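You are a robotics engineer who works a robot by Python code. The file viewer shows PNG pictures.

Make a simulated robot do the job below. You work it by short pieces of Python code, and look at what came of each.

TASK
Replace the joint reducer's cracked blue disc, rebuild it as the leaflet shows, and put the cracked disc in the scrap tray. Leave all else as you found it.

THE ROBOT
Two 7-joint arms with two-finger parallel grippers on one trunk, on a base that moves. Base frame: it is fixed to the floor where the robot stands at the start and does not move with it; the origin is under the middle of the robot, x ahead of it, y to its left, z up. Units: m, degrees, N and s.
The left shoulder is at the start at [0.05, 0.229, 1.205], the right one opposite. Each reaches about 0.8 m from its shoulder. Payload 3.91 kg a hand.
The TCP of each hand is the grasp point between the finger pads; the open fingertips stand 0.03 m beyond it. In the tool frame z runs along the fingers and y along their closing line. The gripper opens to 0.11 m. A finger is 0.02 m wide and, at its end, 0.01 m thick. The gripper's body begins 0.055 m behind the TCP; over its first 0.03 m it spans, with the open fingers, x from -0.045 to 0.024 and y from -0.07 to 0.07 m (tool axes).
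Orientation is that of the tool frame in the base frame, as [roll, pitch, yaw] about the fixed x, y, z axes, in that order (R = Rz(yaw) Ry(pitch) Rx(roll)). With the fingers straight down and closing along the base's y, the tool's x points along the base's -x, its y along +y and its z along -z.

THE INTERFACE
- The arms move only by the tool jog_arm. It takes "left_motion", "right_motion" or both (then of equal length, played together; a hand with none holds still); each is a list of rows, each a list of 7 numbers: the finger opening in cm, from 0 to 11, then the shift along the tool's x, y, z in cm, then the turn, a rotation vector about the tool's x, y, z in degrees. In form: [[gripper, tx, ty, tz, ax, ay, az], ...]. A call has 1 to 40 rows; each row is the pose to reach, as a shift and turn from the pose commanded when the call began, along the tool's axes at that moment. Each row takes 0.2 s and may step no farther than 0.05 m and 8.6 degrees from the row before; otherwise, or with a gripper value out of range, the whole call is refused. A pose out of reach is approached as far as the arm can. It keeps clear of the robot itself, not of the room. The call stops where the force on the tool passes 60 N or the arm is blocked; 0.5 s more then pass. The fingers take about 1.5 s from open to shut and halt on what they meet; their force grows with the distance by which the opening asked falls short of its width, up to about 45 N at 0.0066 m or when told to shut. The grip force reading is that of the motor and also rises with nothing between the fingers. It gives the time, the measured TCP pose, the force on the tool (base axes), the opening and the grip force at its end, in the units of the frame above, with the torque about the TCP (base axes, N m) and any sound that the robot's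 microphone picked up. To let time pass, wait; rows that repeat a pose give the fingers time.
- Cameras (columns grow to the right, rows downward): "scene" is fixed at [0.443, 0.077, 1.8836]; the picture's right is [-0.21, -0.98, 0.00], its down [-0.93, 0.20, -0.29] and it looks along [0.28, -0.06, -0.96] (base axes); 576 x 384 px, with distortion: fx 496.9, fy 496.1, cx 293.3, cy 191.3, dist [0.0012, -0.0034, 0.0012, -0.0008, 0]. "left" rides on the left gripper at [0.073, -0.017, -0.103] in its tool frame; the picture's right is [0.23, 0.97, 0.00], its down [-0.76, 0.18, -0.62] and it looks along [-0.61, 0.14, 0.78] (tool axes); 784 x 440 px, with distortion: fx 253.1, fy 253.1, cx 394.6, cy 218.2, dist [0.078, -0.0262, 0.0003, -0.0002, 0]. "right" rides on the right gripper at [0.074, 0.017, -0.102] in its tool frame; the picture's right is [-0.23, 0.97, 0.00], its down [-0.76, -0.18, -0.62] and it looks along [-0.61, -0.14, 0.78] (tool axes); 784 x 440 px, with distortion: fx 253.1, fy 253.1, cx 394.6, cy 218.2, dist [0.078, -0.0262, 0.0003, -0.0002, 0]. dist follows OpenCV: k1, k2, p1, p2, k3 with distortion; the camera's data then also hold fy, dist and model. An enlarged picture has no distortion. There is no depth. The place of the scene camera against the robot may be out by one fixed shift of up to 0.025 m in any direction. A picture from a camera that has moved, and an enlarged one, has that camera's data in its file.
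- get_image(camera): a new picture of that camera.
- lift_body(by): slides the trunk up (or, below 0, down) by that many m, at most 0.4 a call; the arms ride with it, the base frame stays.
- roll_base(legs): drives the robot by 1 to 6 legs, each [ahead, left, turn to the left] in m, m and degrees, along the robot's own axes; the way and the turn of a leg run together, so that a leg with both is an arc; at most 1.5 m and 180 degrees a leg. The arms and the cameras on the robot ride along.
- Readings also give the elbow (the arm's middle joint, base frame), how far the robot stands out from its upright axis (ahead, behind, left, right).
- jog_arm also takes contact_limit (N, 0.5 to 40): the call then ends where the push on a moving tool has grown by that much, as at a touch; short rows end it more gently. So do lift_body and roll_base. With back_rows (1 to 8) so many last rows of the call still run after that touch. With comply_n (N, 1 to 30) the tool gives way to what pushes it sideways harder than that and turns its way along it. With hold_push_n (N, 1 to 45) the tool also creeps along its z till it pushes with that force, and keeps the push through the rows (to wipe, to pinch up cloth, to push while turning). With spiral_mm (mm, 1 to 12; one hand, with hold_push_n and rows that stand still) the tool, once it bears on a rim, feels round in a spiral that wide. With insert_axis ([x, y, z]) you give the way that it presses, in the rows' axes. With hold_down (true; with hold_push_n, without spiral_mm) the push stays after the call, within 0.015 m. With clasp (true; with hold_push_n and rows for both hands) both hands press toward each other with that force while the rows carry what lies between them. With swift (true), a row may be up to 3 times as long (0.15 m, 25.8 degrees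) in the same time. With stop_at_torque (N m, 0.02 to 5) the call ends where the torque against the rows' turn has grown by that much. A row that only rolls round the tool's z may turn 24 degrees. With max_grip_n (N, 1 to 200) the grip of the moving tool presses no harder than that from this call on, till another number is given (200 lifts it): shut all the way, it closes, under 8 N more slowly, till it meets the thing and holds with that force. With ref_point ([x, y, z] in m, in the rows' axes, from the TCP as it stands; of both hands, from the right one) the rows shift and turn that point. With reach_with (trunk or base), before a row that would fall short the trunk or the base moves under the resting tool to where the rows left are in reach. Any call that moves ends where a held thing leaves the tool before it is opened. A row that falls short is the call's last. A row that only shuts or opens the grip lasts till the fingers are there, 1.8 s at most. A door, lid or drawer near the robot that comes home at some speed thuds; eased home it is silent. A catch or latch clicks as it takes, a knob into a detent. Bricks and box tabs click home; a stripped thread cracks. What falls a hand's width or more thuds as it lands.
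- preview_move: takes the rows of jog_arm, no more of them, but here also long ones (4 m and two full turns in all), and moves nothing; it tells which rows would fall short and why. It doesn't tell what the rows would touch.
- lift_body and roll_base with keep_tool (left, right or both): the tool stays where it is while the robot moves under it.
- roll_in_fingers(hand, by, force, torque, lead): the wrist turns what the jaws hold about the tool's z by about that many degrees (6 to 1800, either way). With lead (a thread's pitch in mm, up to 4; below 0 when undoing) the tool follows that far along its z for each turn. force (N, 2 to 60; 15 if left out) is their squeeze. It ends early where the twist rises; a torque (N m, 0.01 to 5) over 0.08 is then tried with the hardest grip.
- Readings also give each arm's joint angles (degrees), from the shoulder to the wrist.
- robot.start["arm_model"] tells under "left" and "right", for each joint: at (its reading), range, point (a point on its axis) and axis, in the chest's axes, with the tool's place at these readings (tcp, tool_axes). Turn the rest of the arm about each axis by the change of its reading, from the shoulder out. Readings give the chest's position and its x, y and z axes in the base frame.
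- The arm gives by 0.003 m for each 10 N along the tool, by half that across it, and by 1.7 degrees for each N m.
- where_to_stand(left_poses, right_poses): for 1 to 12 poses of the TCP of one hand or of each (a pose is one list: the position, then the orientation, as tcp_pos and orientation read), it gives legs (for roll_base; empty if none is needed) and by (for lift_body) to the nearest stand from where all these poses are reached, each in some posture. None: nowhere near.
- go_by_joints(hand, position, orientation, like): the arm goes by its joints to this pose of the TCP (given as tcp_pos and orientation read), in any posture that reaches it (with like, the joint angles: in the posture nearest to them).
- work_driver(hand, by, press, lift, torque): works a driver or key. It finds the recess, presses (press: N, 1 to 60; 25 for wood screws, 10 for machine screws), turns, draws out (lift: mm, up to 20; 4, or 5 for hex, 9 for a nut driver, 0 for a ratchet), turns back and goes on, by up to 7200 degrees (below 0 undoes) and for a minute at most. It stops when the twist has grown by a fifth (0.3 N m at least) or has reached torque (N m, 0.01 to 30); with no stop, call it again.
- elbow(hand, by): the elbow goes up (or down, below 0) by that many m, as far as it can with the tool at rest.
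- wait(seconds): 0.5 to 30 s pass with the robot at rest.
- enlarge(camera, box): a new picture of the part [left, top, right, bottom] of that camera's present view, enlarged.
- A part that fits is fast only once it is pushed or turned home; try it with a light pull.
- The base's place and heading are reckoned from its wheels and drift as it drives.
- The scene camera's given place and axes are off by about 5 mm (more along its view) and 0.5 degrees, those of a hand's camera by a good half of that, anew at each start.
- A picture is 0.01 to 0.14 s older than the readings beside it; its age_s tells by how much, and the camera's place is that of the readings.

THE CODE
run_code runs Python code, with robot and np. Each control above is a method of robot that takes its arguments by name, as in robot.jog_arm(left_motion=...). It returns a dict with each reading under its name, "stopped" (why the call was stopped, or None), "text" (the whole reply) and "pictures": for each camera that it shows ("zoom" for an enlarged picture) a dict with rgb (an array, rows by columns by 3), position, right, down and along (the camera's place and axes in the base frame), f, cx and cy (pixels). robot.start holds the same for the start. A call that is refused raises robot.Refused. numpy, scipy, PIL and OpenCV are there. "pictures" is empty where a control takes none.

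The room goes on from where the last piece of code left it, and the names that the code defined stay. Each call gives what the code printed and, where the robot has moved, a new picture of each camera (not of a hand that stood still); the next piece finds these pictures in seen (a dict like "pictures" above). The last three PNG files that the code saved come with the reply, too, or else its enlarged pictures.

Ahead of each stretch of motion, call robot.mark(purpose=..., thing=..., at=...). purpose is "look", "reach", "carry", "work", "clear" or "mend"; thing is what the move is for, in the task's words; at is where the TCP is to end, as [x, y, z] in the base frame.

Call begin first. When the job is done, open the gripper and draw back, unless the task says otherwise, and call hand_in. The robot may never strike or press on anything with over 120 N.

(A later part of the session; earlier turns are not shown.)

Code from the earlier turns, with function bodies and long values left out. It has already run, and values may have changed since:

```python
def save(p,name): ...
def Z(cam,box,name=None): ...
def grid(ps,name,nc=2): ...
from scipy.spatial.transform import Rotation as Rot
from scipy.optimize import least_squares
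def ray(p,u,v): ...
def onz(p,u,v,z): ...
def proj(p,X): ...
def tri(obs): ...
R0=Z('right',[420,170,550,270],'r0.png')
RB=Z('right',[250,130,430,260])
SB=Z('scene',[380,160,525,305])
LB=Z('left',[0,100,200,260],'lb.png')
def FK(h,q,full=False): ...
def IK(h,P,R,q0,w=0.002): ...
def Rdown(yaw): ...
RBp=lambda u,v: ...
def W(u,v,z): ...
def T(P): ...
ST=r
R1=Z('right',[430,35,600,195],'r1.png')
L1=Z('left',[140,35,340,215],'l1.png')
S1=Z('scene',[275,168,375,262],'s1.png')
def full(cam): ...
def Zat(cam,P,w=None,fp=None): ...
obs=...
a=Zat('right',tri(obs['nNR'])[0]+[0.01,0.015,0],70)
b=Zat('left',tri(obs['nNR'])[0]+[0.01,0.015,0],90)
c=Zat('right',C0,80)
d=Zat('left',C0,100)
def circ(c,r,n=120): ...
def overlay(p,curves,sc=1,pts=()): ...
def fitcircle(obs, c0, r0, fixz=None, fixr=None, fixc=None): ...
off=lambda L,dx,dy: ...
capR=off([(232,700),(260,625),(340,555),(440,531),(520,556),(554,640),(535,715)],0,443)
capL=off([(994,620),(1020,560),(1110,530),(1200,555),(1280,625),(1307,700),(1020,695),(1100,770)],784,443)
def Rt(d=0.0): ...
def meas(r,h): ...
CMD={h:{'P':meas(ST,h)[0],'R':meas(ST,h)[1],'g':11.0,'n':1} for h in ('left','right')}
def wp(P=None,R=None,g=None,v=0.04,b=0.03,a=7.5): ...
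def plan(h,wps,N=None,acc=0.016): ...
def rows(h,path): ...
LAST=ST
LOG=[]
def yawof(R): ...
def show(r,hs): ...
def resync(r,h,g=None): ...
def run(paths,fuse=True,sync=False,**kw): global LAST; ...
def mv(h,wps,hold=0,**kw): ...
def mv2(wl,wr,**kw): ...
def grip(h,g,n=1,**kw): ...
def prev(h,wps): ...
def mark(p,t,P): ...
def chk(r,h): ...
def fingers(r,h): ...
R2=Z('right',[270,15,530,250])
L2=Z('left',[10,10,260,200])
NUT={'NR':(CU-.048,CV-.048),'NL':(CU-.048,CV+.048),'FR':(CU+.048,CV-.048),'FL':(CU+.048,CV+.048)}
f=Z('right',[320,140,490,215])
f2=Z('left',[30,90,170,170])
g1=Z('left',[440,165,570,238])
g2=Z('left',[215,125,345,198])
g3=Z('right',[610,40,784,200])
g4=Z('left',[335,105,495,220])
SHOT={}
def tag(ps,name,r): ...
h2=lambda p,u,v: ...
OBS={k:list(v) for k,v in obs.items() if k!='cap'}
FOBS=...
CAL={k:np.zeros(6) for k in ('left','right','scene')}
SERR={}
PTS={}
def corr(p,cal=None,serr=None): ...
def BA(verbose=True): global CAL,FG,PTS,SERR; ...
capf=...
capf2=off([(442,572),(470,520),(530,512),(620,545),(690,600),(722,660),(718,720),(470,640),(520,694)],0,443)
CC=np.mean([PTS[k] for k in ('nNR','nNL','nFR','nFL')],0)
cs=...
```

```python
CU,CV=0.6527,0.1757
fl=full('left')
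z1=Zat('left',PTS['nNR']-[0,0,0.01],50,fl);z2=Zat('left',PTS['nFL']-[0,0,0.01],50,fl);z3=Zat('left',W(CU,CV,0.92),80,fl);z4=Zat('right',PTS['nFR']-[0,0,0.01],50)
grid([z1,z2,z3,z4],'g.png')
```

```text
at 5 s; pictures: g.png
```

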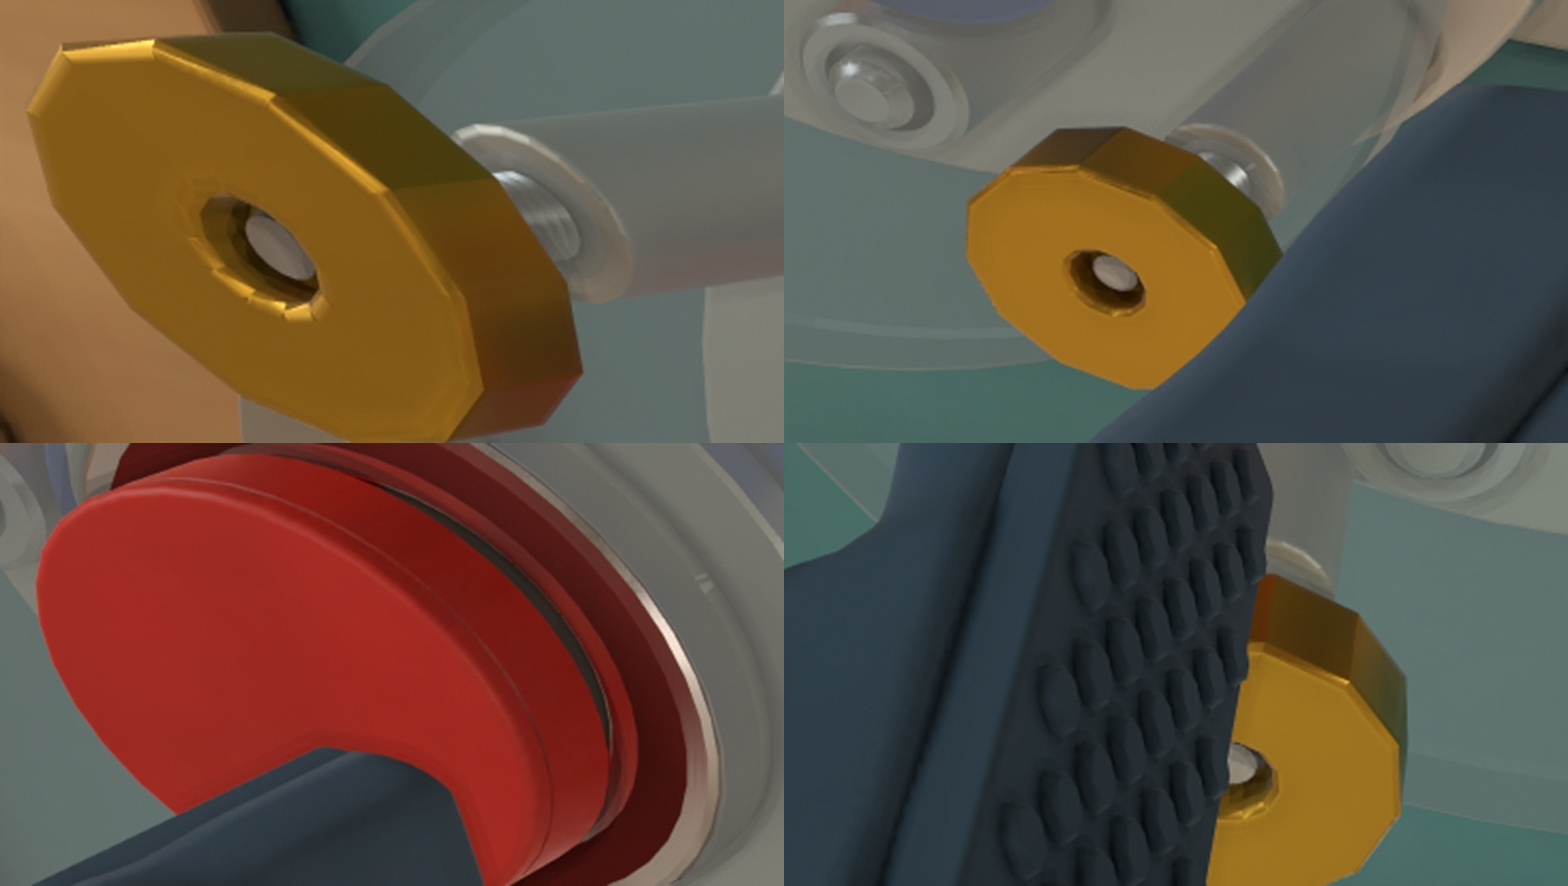

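```python
resync(LAST,'right');resync(LAST,'left')
P=W(CU,CV,0.9530);mark('reach','red cap',P)
r=mv('right',[wp(W(CU,CV,0.975),Rt()),wp(P)],contact_limit=5)
print(chk(r,'right'))
def view(h,name=None,P=None,w=170,cs=(),r=None):
    r=r or LAST;Pt,R=meas(r,h);P=Pt+R[:,2]*0.03 if P is None else P
    p=Zat(h,P,w)
    if name: save(overlay(corr(p),cs,2) if len(cs) else p,name)
    return p
v=view('right','v.png',cs=[circ(W(CU,CV,0.9315),0.0205,50)])
```

```text
right err mm [ 0.9  2.8 -1. ] deg [-0.2 -0.   0.1]
right uvz [0.6536 0.1785 0.952 ] yaw 0.1 z [ 0.    -0.003 -1.   ] F [0.2 0.6 0.4] Tq [ 0.01 -0.01 -0.03] open 0.0537 gf 0.1 q [81.9, 13.0, -90.7, 82.7, -97.5, 86.6, -111.0]
t 6.6 stopped: None ["right joints allow a turn about the tool's z of: [290.0, -60.0]"]
(array([0.6527, 0.1791, 0.9525]), array([0.6536, 0.1785, 0.952 ]))
at 7 s; pictures: scene, right, v.png
```

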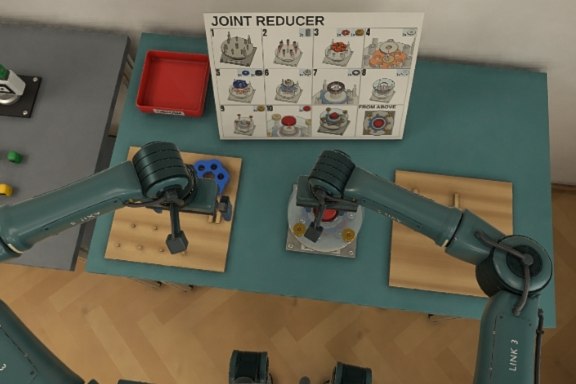

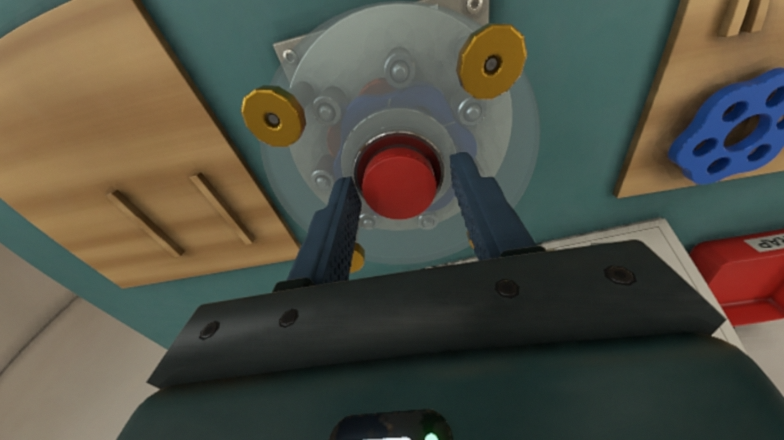

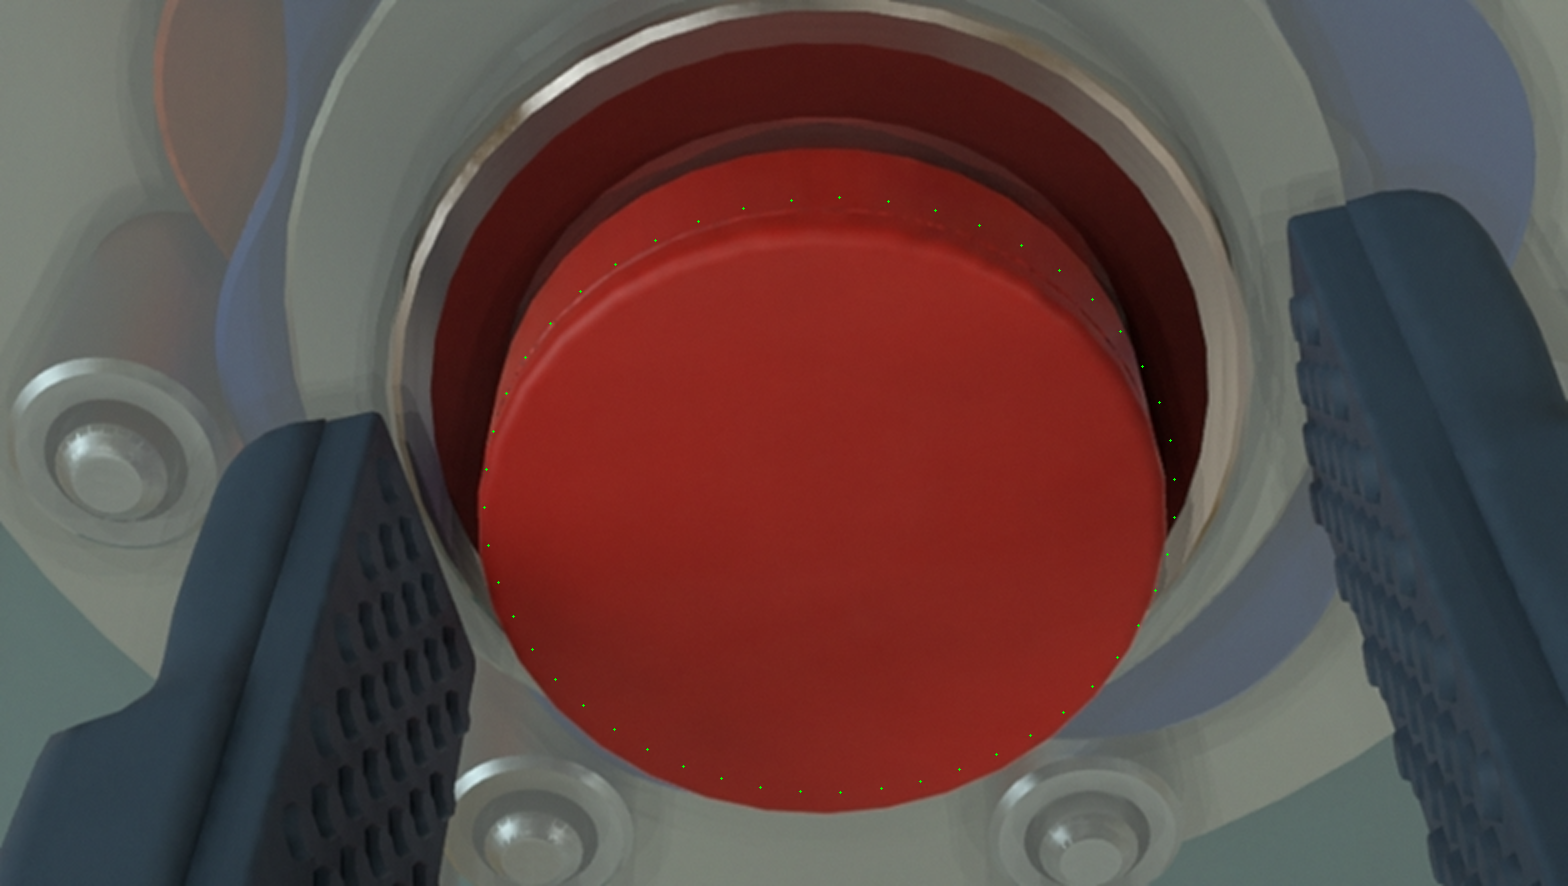

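```python
show(LAST,['left'])
CMD['left'].update(P=W(0.59,0.41,1.08),R=Rt(),n=3)
CMD['right'].update(P=W(0.6532,0.1789,0.9523),R=Rt(),n=3)
def mv(h,wps,hold=0,fuse=None,**kw):
    p=plan(h,wps);p=p+[p[-1]]*hold
    if fuse is None: fuse=hold>=2 or 'contact_limit' in kw
    return run({h:p},fuse=fuse,**kw)
def mv2(wl,wr,**kw):
    pl,pr=plan('left',wl),plan('right',wr);N=max(len(pl),len(pr))
    return run({'left':plan('left',wl,N),'right':plan('right',wr,N)},fuse=False,**kw)
P=W(0.6532,0.1757,0.9523)
r=run({'right':[(P,Rt(),5.4),(P,Rt(),0)]},fuse=False,max_grip_n=40)
CAPG=P.copy()
vcap=view('right','v.png')
```

```text
left uvz [0.5875 0.4081 1.0788] yaw -0.1 z [ 0.002 -0.    -1.   ] F [-0.9  1.1  0.6] Tq [-0.02  0.   -0.01] open 0.11 gf 0.0 q [110.7, 54.5, -103.0, 114.8, -77.6, 88.6, -120.7]
t 6.6 stopped: None ["right joints allow a turn about the tool's z of: [290.0, -60.0]"]
right err mm [ 0.4  0.2 -0.9] deg [-0.1 -0.   0.1]
right uvz [0.6536 0.1759 0.9514] yaw 0.1 z [ 0.    -0.002 -1.   ] F [-0.3  0.9 -0.6] Tq [0.06 0.02 0.  ] open 0.04 gf 38.2 q [81.9, 13.5, -90.6, 83.0, -97.5, 86.6, -111.1]
t 7.7 stopped: None ["right joints allow a turn about the tool's z of: [290.0, -60.0]"]
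at 8 s; pictures: scene, right, v.png
```

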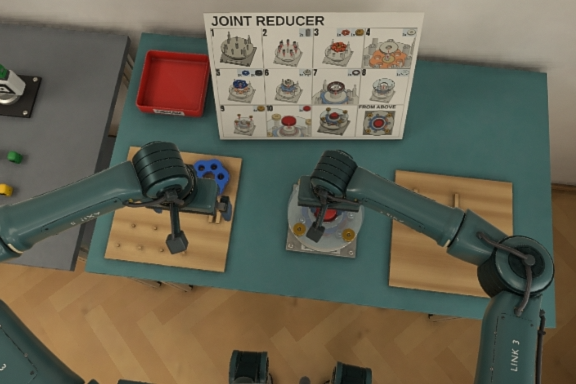

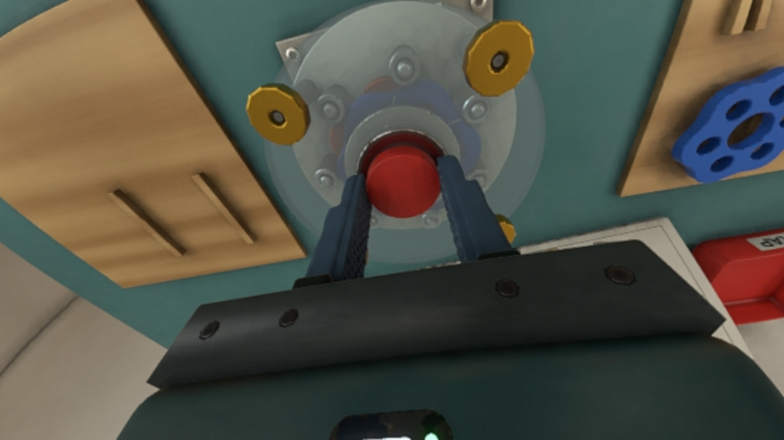

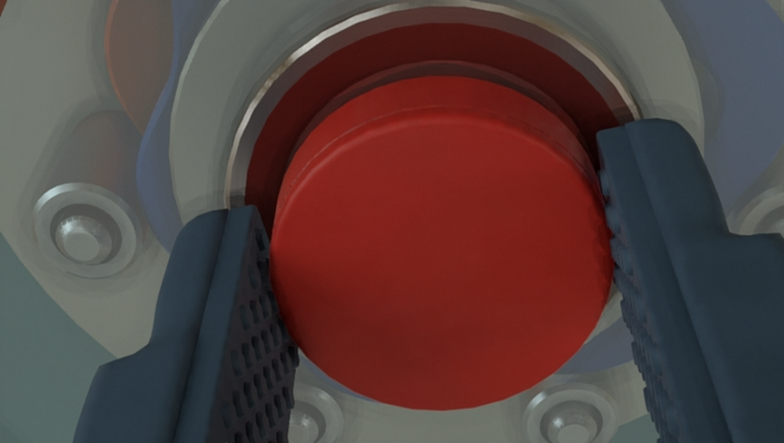

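```python
CMD['left'].update(P=W(0.588,0.4085,1.079),R=Rt(),n=3)
P=CAPG+[0,0,0.025];mark('work','red cap',P)
r=mv('right',[wp(P,v=0.004)],contact_limit=25,fuse=False)
v=view('right');z=Zat('left',W(CU,CV,0.93),130);grid([v,z],'v.png')
```

```text
right err mm [-0.3 -0.2  1.8] deg [-0.1 -0.   0.1]
right uvz [0.6529 0.1755 0.9791] yaw 0.1 z [ 0.    -0.002 -1.   ] F [-0.5 -0.1  0. ] Tq [0.01 0.   0.03] open 0.04 gf 37.8 q [84.2, 13.7, -89.1, 84.0, -95.6, 89.0, -110.6]
t 9.5 stopped: None ["right joints allow a turn about the tool's z of: [290.0, -60.0]", 'heard: pop']
at 10 s; pictures: scene, right, v.png
```

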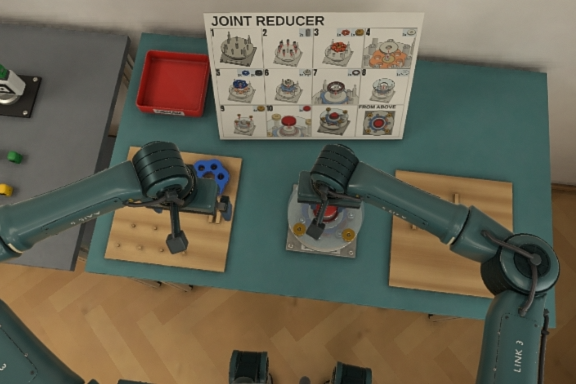

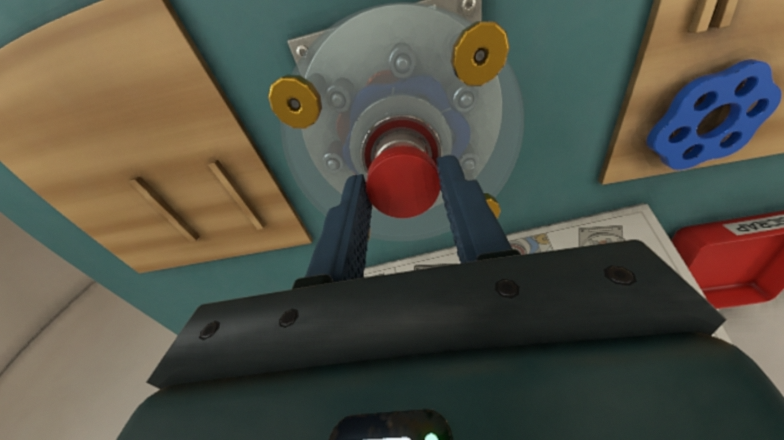

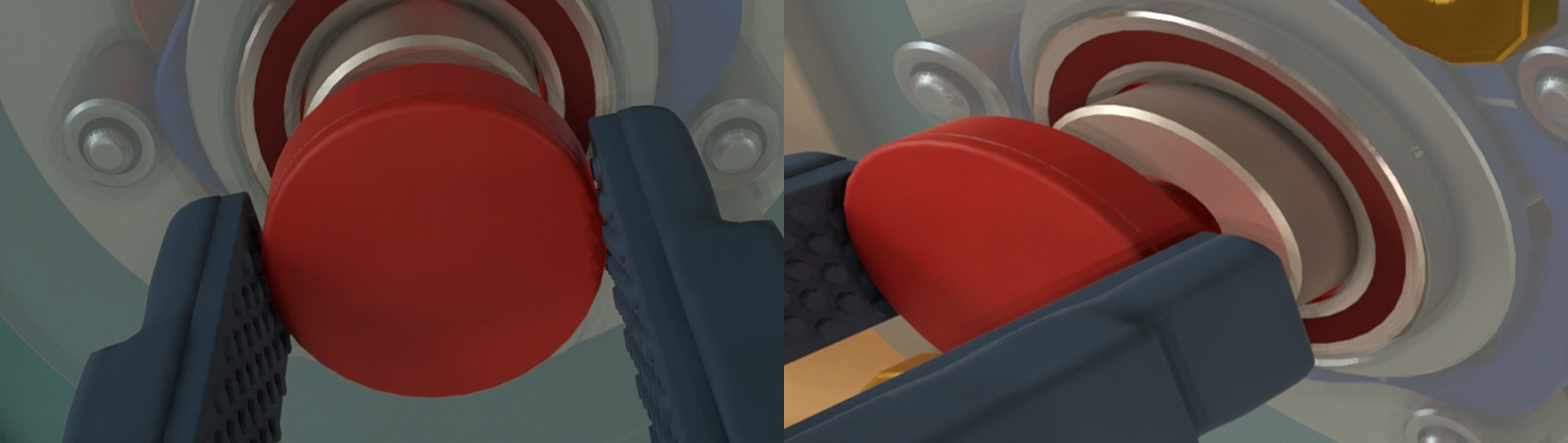

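```python
for nm,o in [('rb near left',[(corr(R2),*h2(R2,0,0)[1:])])]: pass
fr=full('right');fr['cam']='right';cf=corr(fr)
for uv in [(137,272),(311,244),(213,162),(262,228),(134,179),(197,239)]: print(uv,T(onz(cf,*uv,0.829)),T(onz(cf,*uv,0.838)))
CAPB=W(0.735,-0.165,0.859)
mark('carry','red cap',CAPB)
r=mv('right',[wp(W(0.66,0.16,1.0)),wp(W(0.735,-0.165,0.96),b=0.06),wp(CAPB+[0,0,0.015])])
r=mv('right',[wp(CAPB-[0,0,0.008],v=0.003)],contact_limit=3)
```

```text
(137, 272) [ 0.785  -0.2421  0.829 ] [ 0.7776 -0.2267  0.838 ]
(311, 244) [0.7902 0.0204 0.829 ] [0.7826 0.0264 0.838 ]
(213, 162) [ 0.6559 -0.0267  0.829 ] [ 0.6531 -0.019   0.838 ]
(262, 228) [ 0.7494 -0.0277  0.829 ] [ 0.7433 -0.02    0.838 ]
(134, 179) [ 0.6559 -0.1206  0.829 ] [ 0.6531 -0.1095  0.838 ]
(197, 239) [ 0.7478 -0.1178  0.829 ] [ 0.7417 -0.1069  0.838 ]
right err mm [ 2.6 -0.5 -3.2] deg [0.1 0.1 0.3]
right uvz [ 0.7376 -0.1655  0.8708] yaw 0.3 z [-0.002  0.002 -1.   ] F [ 0.3 -0.1  0.3] Tq [ 0.02 -0.03  0.03] open 0.04 gf 37.3 q [73.6, 42.5, -88.5, 61.0, -96.1, 75.8, -161.9]
t 12.7 stopped: None ["right joints allow a turn about the tool's z of: [330.0, -10.0]"]
right uvz [ 0.7377 -0.1627  0.8602] yaw 0.2 z [ 0. -0. -1.] F [0.  0.  0.2] Tq [ 0.05  0.02 -0.02] open 0.04 gf 37.4 q [72.4, 41.7, -88.6, 59.8, -96.3, 74.5, -162.0]
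t 14.5 stopped: stopped in row 7 (right hand): the force on the tool changed by as much as was asked; the commanded pose now lies on the row's line, as far along as the tool got ["right joints allow a turn about the tool's z of: [330.0, -10.0]", "stopped in row 7 (right hand): the force on the tool changed by as much as was asked; the commanded pose now lies on the row's line, as far along as the tool got"]
at 15 s; pictures: scene, right
```

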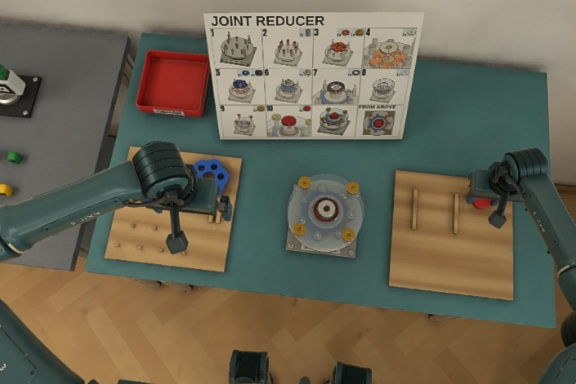

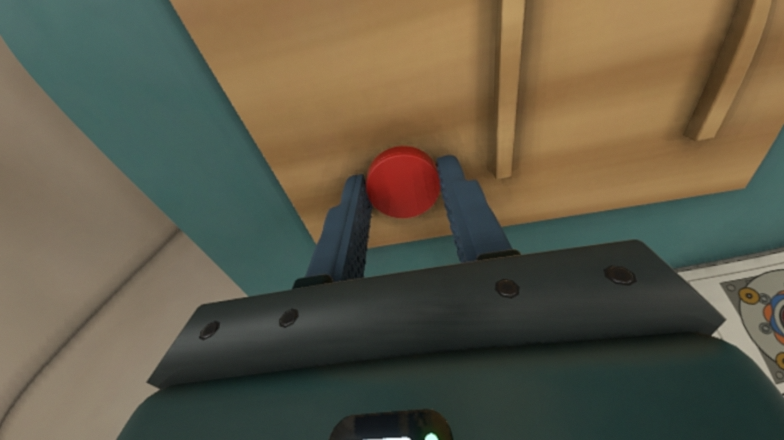

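```python
def run(paths,fuse=False,sync=False,**kw):
    global LAST
    args={h+'_motion':rows(h,p) for h,p in paths.items()}
    r=robot.jog_arm(**args,**kw);LAST=r;LOG.append(r)
    for h,p in paths.items():
        c=CMD[h];P,R=meas(r,h);c['g']=p[-1][2]
        if sync: resync(r,h)
        elif r['stopped']:
            Q=np.array([c['P']]+[x[0] for x in p]);best=None;Pm=P-c.get('e',0)
            for i in range(len(Q)-1):
                dq=Q[i+1]-Q[i];t=np.clip((Pm-Q[i])@dq/max(dq@dq,1e-12),0,1);X=Q[i]+t*dq;dd=np.linalg.norm(X-Pm)
                if best is None or dd<best[0]: best=(dd,X,i)
            c['P']=best[1];c['R']=p[best[2]][1].copy();print(h,'cmd after stop',T(c['P']))
        else:
            c['P'],c['R']=p[-1][0].copy(),p[-1][1].copy()
        e=P-c['P'];er=Rot.from_matrix(R@c['R'].T).as_rotvec()
        print(h,'err mm',(T(e)*1e3).round(1),'deg',np.degrees(T(er)).round(2))
    show(r,paths.keys());return r
def show(r,hs):
    for h in hs:
        P,R=meas(r,h);print(h,'uvz',T(P),'yaw %.1f'%yawof(R),'z',T(R[:,2]).round(3),'F',T(r[h+'_contact_force']).round(1),'Tq',T(r[h+'_wrist_torque']).round(2),'open',r[h+'_opening'],'gf',r[h+'_grip_force'],'q',r[h+'_joint angles'])
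    ex=[l for l in r['text'].split('\n') if not l.startswith(('left_','right_','t:','trunk','robot x','stands','chest','left joints','right joints','stopped'))]
    print('t',r['t'],'stopped:',r['stopped'],ex)
def mv(h,wps,hold=0,**kw):
    p=plan(h,wps);p=p+[p[-1]]*hold;return run({h:p},**kw)
def opening(h,g,n=1): c=CMD[h];return [(c['P'],c['R'],g)]*n
CMD['right'].update(P=W(0.735,-0.165,0.860),R=Rt());CAPB=CMD['right']['P'].copy()
S3=Z('scene',[285,178,365,240],'s3.png')
NP={k:PTS['n'+k].copy() for k in NUT}
mark('clear','red cap',CAPB+[0,0,0.04]);r=run({'right':opening('right',5.4)})
P=np.r_[NP['NR'][:2],0.9532];mark('reach','near right nut',P)
r=mv('right',[wp(CAPB+[0,0,0.05],g=5.4),wp(W(0.70,-0.09,0.985),Rt(-10),g=4.0,b=0.05),wp(P+[0,0,0.04],Rt(-30)),wp(P+[0,0,0.015],v=0.015),wp(P,v=0.005)],hold=1)
v=view('right','v.png',cs=[circ([*NP['NR'][:2],0.9318],0.0128,40)]+fingers(r,'right'))
```

```text
right err mm [ 1.9  2.1 -0.4] deg [-0.  -0.   0.2]
right uvz [ 0.7369 -0.1629  0.8596] yaw 0.2 z [ 0. -0. -1.] F [-0.3  0.2  0.6] Tq [0.   0.   0.03] open 0.0539 gf 0.1 q [72.4, 41.9, -88.7, 60.3, -96.4, 74.5, -161.8]
t 15.1 stopped: None []
right err mm [-1.4  0.1 -1.4] deg [ 0.21 -0.24  0.3 ]
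right uvz [0.6022 0.1273 0.9518] yaw -29.7 z [ 0.004  0.004 -1.   ] F [ 0.  -0.4 -0.7] Tq [ 0.03  0.   -0.03] open 0.0395 gf 0.0 q [79.6, 25.6, -89.2, 101.8, -100.2, 87.9, -74.7]
t 18.9 stopped: None []
at 19 s; pictures: scene, right, s3.png, v.png
```

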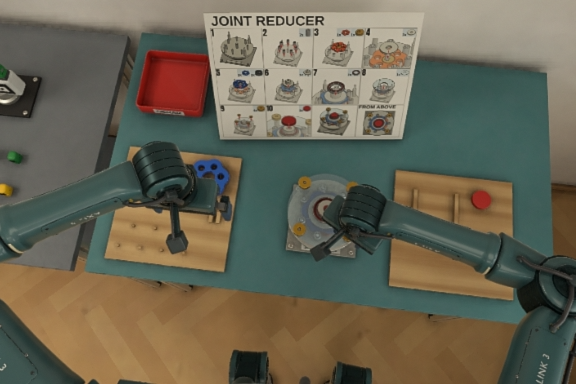

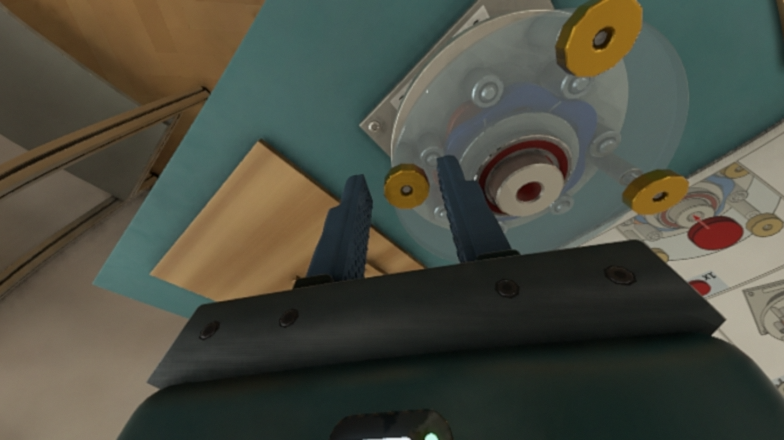

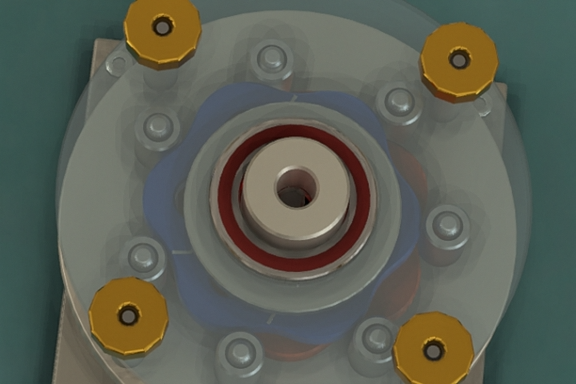

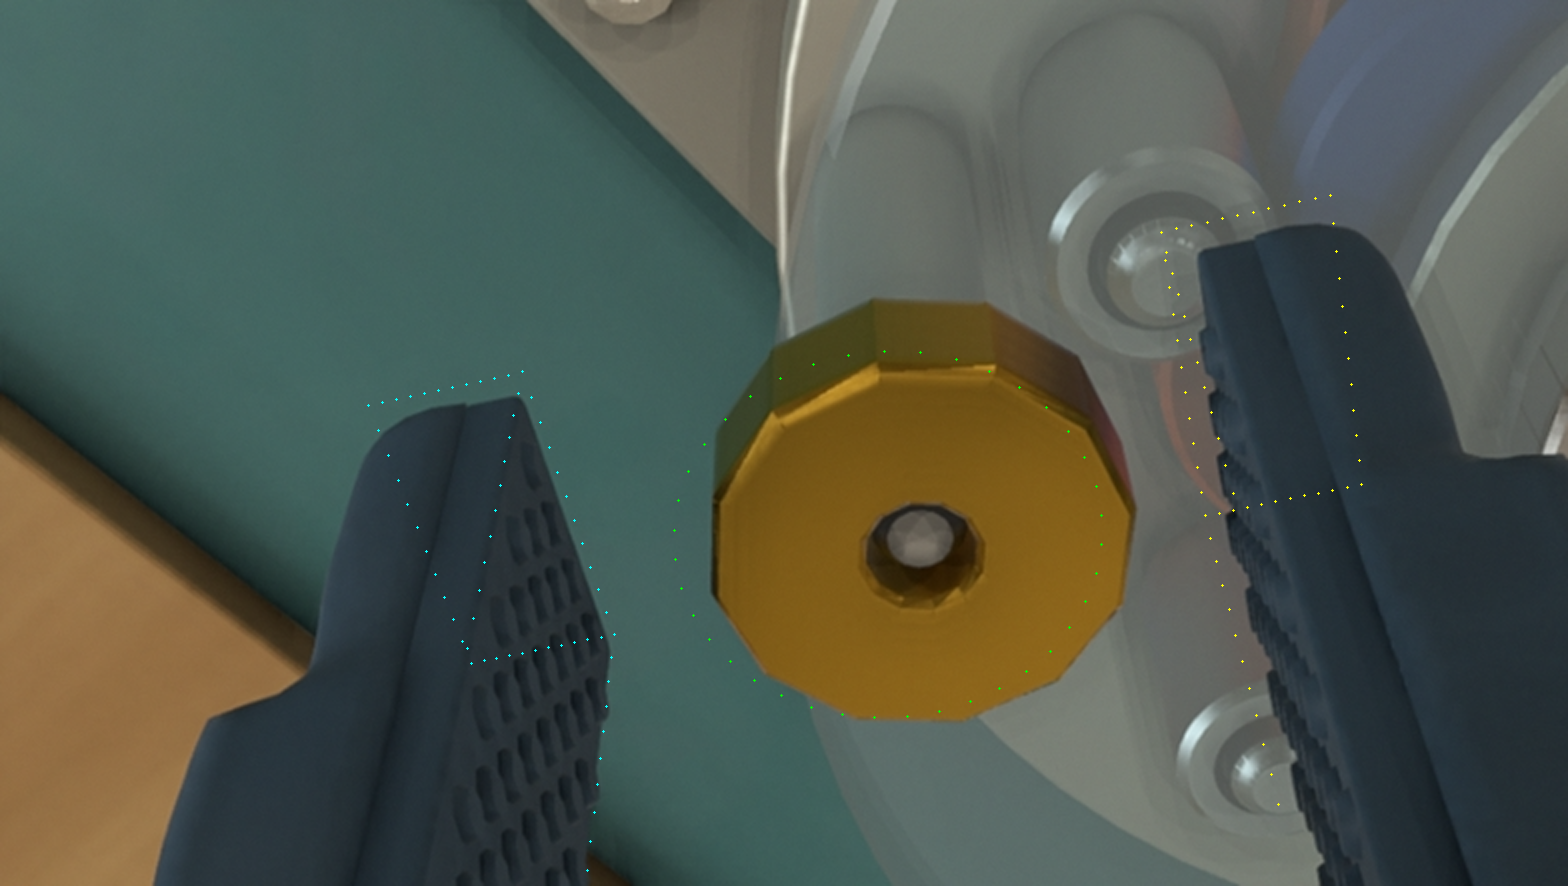

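```python
e_=robot.enlarge(camera='right',box=[320,140,490,215]);print(list(e_.keys()));print(e_['text'][:600])
def RcOf(p):
    M=np.array([p['right'],p['down'],p['along']]).T;u_,_,vt=np.linalg.svd(M);return u_@vt
MNT={}
for h in ('left','right'):
    ts=[];Rs=[]
    for rr in [robot.start,ST]+LOG:
        if h in rr['pictures']:
            p=rr['pictures'][h];P,R=meas(rr,h);ts.append(R.T@(np.array(p['position'])-P));Rs.append(R.T@RcOf(p))
    print(h,len(ts),np.mean(ts,0),np.std(ts,0)*1e3);MNT[h]=(np.mean(ts,0),Rot.from_matrix(Rs).mean().as_matrix())
def toolof(p):
    t,Rm=MNT[p['cam']];R=RcOf(p)@Rm.T;return np.array(p['position'])-R@t,R
def now(h):
    p=full(h);p['cam']=h;return toolof(p)
P,R=toolof(v);print(T(P),yawof(R))
X=onz(corr(v),(922+.5)/2-.5,(548+.5)/2-.5,0.9318);print(T(X),R.T@(X-P))
print(T(NP['NR']))
```

```text
['stopped', 'text', '4.65 times; it has an f, cx and cy of its own', 'pictures']
4.65 times; it has an f, cx and cy of its own
left 1 [ 0.0727 -0.0173 -0.1017] [0. 0. 0.]
right 1 [ 0.0721  0.0185 -0.1017] [0. 0. 0.]
[0.6018 0.1276 0.9517] -29.61426962061202
[0.6052 0.1285 0.9318] [-0.0024  0.0023  0.0199]
[0.6036 0.1272 0.9305]
at 19 s; pictures: 093_zoom.png
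```

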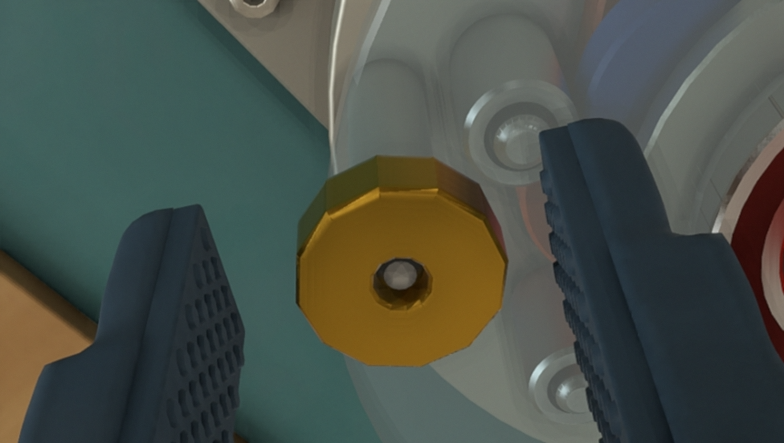

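```python
gi=robot.get_image(camera='right');print(list(gi.keys()))
pairs={'right':[(R0,robot.start),(R1,ST),(R2,LOG[0]),(vcap,LOG[2]),(fr,LOG[3]),(v,LAST)],'left':[(LB,robot.start),(L1,ST),(L2,LOG[0]),(z,LOG[3]),(dict(full('left')),LAST)]}
for h,L in pairs.items():
    ts=[];Rs=[]
    for p,rr in L:
        P,R=meas(rr,h);ts.append(R.T@(np.array(p['position'])-P));Rs.append(R.T@RcOf(p))
    Rm=Rot.from_matrix(Rs).mean();print(h,np.array(ts),np.degrees((Rot.from_matrix(Rs)*Rm.inv()).as_rotvec()).round(2),Rm.as_matrix().T,sep='\n')
```

```text
['stopped', 'text', 'taken', 'pictures']
right
[[ 0.0721  0.0185 -0.1017]
 [ 0.074   0.0171 -0.1021]
 [ 0.0744  0.0178 -0.1006]
 [ 0.0728  0.0178 -0.1031]
 [ 0.0747  0.0173 -0.1024]
 [ 0.0726  0.0181 -0.1016]]
[[ 0.05  0.05  0.11]
 [-0.01  0.09  0.09]
 [ 0.06 -0.1  -0.02]
 [-0.04 -0.03 -0.06]
 [ 0.07 -0.04 -0.15]
 [-0.14  0.03  0.03]]
[[-0.2258  0.9742 -0.0007]
 [-0.7618 -0.177  -0.6231]
 [-0.6071 -0.1402  0.7821]]
left
[[ 0.0727 -0.0173 -0.1017]
 [ 0.0745 -0.0175 -0.1022]
 [ 0.0725 -0.0174 -0.1007]
 [ 0.0726 -0.0176 -0.1007]
 [ 0.0725 -0.0174 -0.1007]]
[[ 0.03 -0.11 -0.03]
 [-0.04  0.03  0.04]
 [ 0.01  0.04  0.01]
 [ 0.    0.02 -0.  ]
 [ 0.    0.02 -0.01]]
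[[ 0.2264  0.974   0.0001]
 [-0.7617  0.1772 -0.6232]
 [-0.6071  0.141   0.782 ]]
at 19 s; pictures: none, as the robot has not moved
```

```python
for h,sg in (('right',1),('left',-1)):
    L=pairs[h];Rm=Rot.from_matrix([meas(rr,h)[1].T@RcOf(p) for p,rr in L]).mean().as_matrix()
    MNT[h]=(np.array([0.0734,sg*0.0175,-0.1021]),Rm)
def corr(p,cal=None,serr=None):
    cal=cal or CAL;serr=SERR if serr is None else serr
    x=cal[p['cam']];Rc=RcOf(p)
    pos=np.array(p['position'])+Rc@x[:3];Rc=Rc@Rot.from_rotvec(x[3:]).as_matrix()
    k=(p.get('shot'),p['cam'])
    if k in serr:
        e=serr[k];P=toolof(p)[0];Re=Rot.from_rotvec(e[3:]).as_matrix();pos=P+e[:3]+Re@(pos-P);Rc=Re@Rc
    q=dict(p);q.update(position=pos,right=Rc[:,0],down=Rc[:,1],along=Rc[:,2]);return q
def intool(p,cal=None):
    x=(cal or CAL)[p['cam']];t,Rm=MNT[p['cam']];Rc=Rm@Rot.from_rotvec(x[3:]).as_matrix()
    q=dict(p);q.update(position=t+Rm@x[:3],right=Rc[:,0],down=Rc[:,1],along=Rc[:,2]);return q
FO=[(p,sx,sy,SHOT[p['shot']][h+'_opening'],u,v_) for p,h,sx,sy,u,v_ in FOBS if h==p['cam']]
vN=v;vN['shot']='s4';frN=full('right');frN['cam']='right';frN['shot']='s4'
FO+=[(vN,1,-1,0.0395,260.2,198.3),(vN,-1,-1,0.0395,304.7,322),(vN,1,1,0.0395,598.7,125.7)]
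OBS['nNR'].append(h2(vN,920,538));OBS['p7'].append(h2(vN,1168,277));OBS['p2'].append(h2(vN,1285,787))
zz=Z('right',[440,0,720,235]);zz['cam']='right';zz['shot']='s4';save(overlay(corr(zz),[],2,pts=list(PTS.values())),'o1.png')
def BA(verbose=True):
    global CAL,SERR,PTS,FG
    names=list(OBS);keys=sorted({(p['shot'],p['cam']) for o in OBS.values() for p,_,_ in o if p['cam']!='scene'})
    X0=np.array([tri(OBS[n])[0] for n in names])
    def un(x):
        cal={k:x[6*i:6*i+6]*1e-3 for i,k in enumerate(('left','right','scene'))};fg=np.array([.01,.001,.03])+x[18:21]*1e-3
        se={k:x[21+6*i:27+6*i]*1e-3 for i,k in enumerate(keys)};X=X0+x[21+6*len(keys):].reshape(-1,3)*1e-3
        return cal,fg,se,X
    def F(x):
        cal,fg,se,X=un(x);e=[];cache={}
        def cp(p):
            if id(p) not in cache: cache[id(p)]=corr(p,cal,se)
            return cache[id(p)]
        for n,P in zip(names,X):
            for p,u,v in OBS[n]:
                q=cp(p);sg=np.hypot(0.8,p['f']*0.00025/np.linalg.norm(P-q['position']));e+=list((proj(q,P)[0]-[u,v])/sg)
        for p,sx,sy,o,u,v in FO:
            e+=list((proj(intool(p,cal),np.array([sx*fg[0],sy*(o/2+fg[1]),fg[2]]))[0]-[u,v])/2.0)
        e+=list(x[:12]/np.array([3,3,3,5,5,5]*2))+list(x[12:18]/np.array([10,10,15,15,15,15]))+list(x[18:21]/[1,1,0.5])
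        for i,k in enumerate(keys): e+=list(x[21+6*i:27+6*i]/(np.array([5,5,1,2,2,8]) if k[0]=='s0' else np.array([.7,.7,.7,1.5,1.5,1.5])))
        return np.array(e)
    s=least_squares(F,np.zeros(21+6*len(keys)+3*len(names)),loss='soft_l1',f_scale=2,x_scale=1.0)
    CAL,FG,SERR,X=un(s.x);PTS=dict(zip(names,X))
    print('rms',np.sqrt(np.mean(s.fun**2)),'max',np.abs(s.fun).max(),'FG',FG)
    for k,v in CAL.items(): print(k,(v*1e3).round(1))
    if verbose:
        for k,v in SERR.items(): print(k,(T(v[:3])*1e3).round(1),(T(v[3:])*1e3).round(1))
        for n in names: print(n,T(PTS[n]))
```

```text
at 19 s; pictures: o1.png
```

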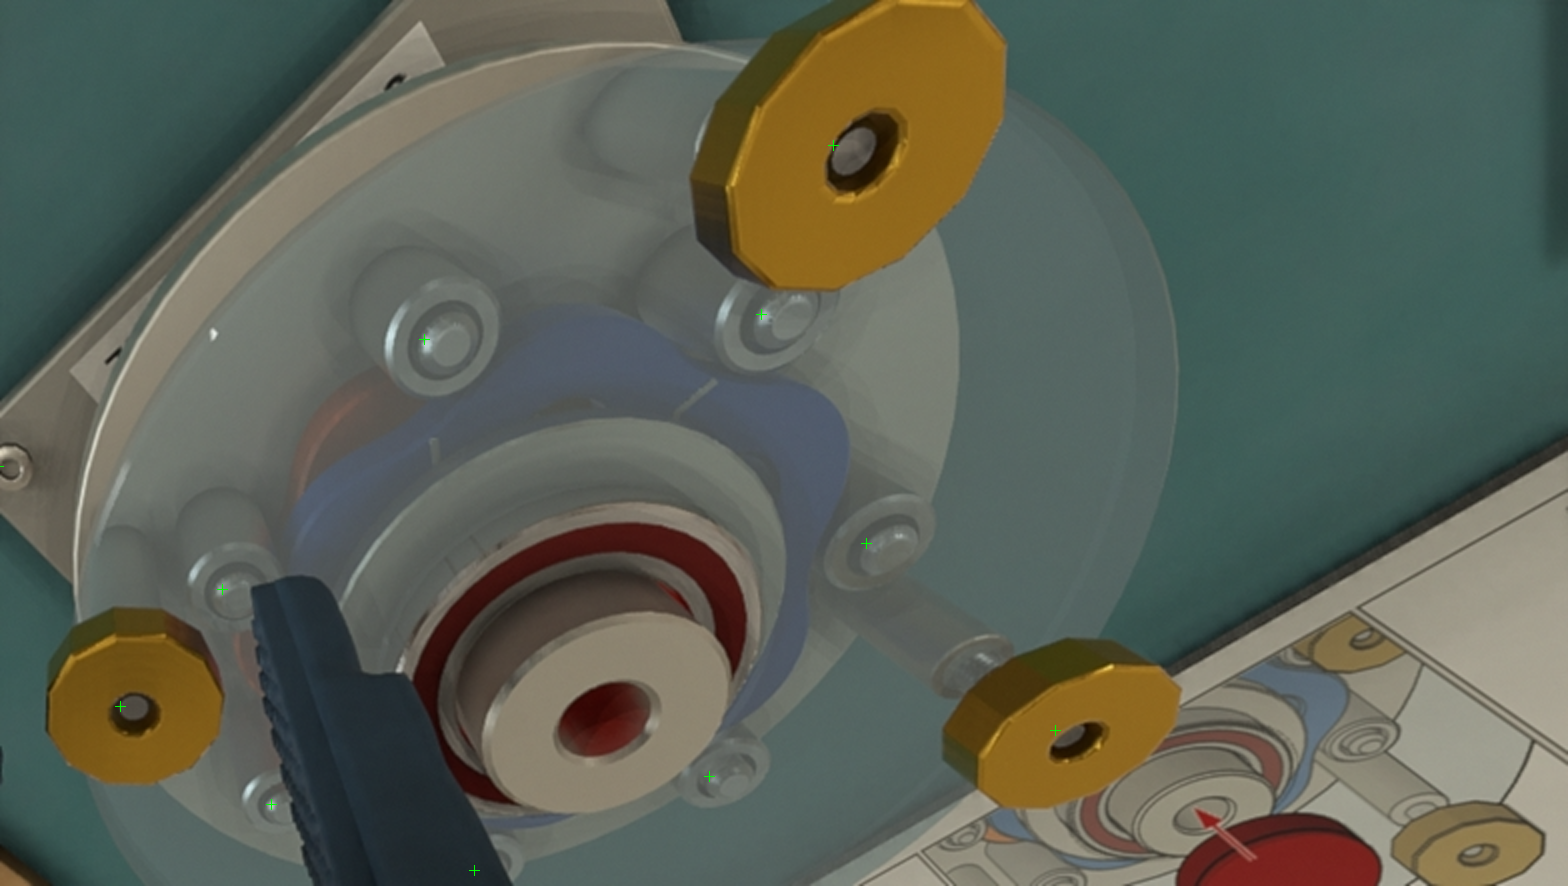

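```python
OBS['nNL'].append(h2(zz,853,151));OBS['nFL'].append(h2(zz,1073,737));OBS['p1'].append(h2(zz,450,346));OBS['p3'].append(h2(zz,792,316));OBS['p6'].append(h2(zz,897,546));OBS['p5'].append(h2(zz,735,778));OBS['sNR'].append(h2(zz,9,468))
BA()
CC=np.mean([PTS[k] for k in ('nNR','nNL','nFR','nFL')],0);print(T(CC))
def toolpt(p,u,v,zt):  # point in tool axes on the plane z=zt
    return onz(intool(p),u,v,zt)
for zt in (0.018,0.019,0.020,0.021,0.022):
    print(zt,toolpt(vN,460.8,274,zt),np.linalg.norm(toolpt(vN,356,260,zt)-toolpt(vN,567,258,zt)))
```

```text
rms 0.7887491946918951 max 2.707475580911588 FG [0.0094 0.0009 0.0298]
left [-0.2 -1.6  2.1 -2.4  2.5 -3.9]
right [-4.9 -1.5  4.2  1.2 -2.8  2.7]
scene [10.4  2.  -4.7  0.2 -5.4  4. ]
('s0', 'right') [-6.  -3.5 -1. ] [-0.7  0.7 -3.4]
('s1', 'left') [-0.  -0.3 -0.4] [ 0.5 -0.   0.2]
('s1', 'right') [0.5 0.6 0.7] [ 0.9 -0.7  0.2]
('s2', 'left') [0.2 0.1 0.1] [-0.5 -0.3  0.4]
('s2', 'right') [0.3 0.5 0.6] [ 0.4 -0.3  0.5]
('s4', 'right') [-1.  -0.9 -0.5] [-0.6  0.8 -1.2]
nNR [0.6048 0.1277 0.9289]
nNL [0.6053 0.2249 0.9279]
nFR [0.7023 0.1274 0.9288]
nFL [0.7028 0.2247 0.9279]
sNR [0.5883 0.1113 0.8305]
sNL [0.5888 0.2413 0.8307]
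p1 [0.6031 0.1874 0.9017]
p2 [0.6535 0.1238 0.9024]
p3 [0.6315 0.2229 0.9021]
p4 [0.6939 0.1433 0.9028]
p5 [0.7046 0.1871 0.9017]
p6 [0.6766 0.2232 0.902 ]
p7 [0.6128 0.1438 0.9025]
lbc [0.7768 0.3764 0.8274]
rl [0.7468 0.5549 0.8276]
[0.6538 0.1762 0.9283]
0.018 [0.0006 0.002  0.018 ] 0.024164509584587945
0.019 [0.     0.0019 0.019 ] 0.02437308890188612
0.02 [-0.0006  0.0018  0.02  ] 0.024581668219184293
0.021 [-0.0012  0.0017  0.021 ] 0.024790247536482464
0.022 [-0.0019  0.0016  0.022 ] 0.02499882685378064
at 19 s; pictures: none, as the robot has not moved
```

```python
P=CMD['right']['P']+W(0.0021,0.0007,0);NG={'NR':P.copy()}
r=run({'right':[(P,Rt(-30),4.0),(P,Rt(-30),0)]},max_grip_n=25)
vg=view('right',w=130)
mark('work','near right nut',P)
r=robot.roll_in_fingers(hand='right',by=-720,force=25,torque=0.5,lead=-0.8);LAST=r;show(r,['right'])
v=view('right',w=130);z=Zat('left',PTS['nNR'],60);grid([vg,v,z],'v.png')
```

```text
right err mm [ 0.4 -0.9 -1.5] deg [ 0.07 -0.27  0.1 ]
right uvz [0.6061 0.1269 0.9517] yaw -29.9 z [ 0.005  0.001 -1.   ] F [-1.4 -2.2  0. ] Tq [-0.01  0.01  0.04] open 0.0249 gf 21.8 q [79.7, 25.2, -89.1, 101.0, -99.9, 88.2, -75.0]
t 20.2 stopped: None []
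right uvz [0.6047 0.1279 0.9556] yaw -30.0 z [-0.002  0.007 -1.   ] F [ 0.8  0.4 -0.2] Tq [ 0.01 -0.01  0.02] open 0.0397 gf 0.1 q [78.3, 25.4, -86.8, 101.1, -100.6, 89.8, -75.3]
t 75.8 stopped: None ['fingers rolled: -720.0', 'strokes: 5']
at 76 s; pictures: scene, right, v.png
```

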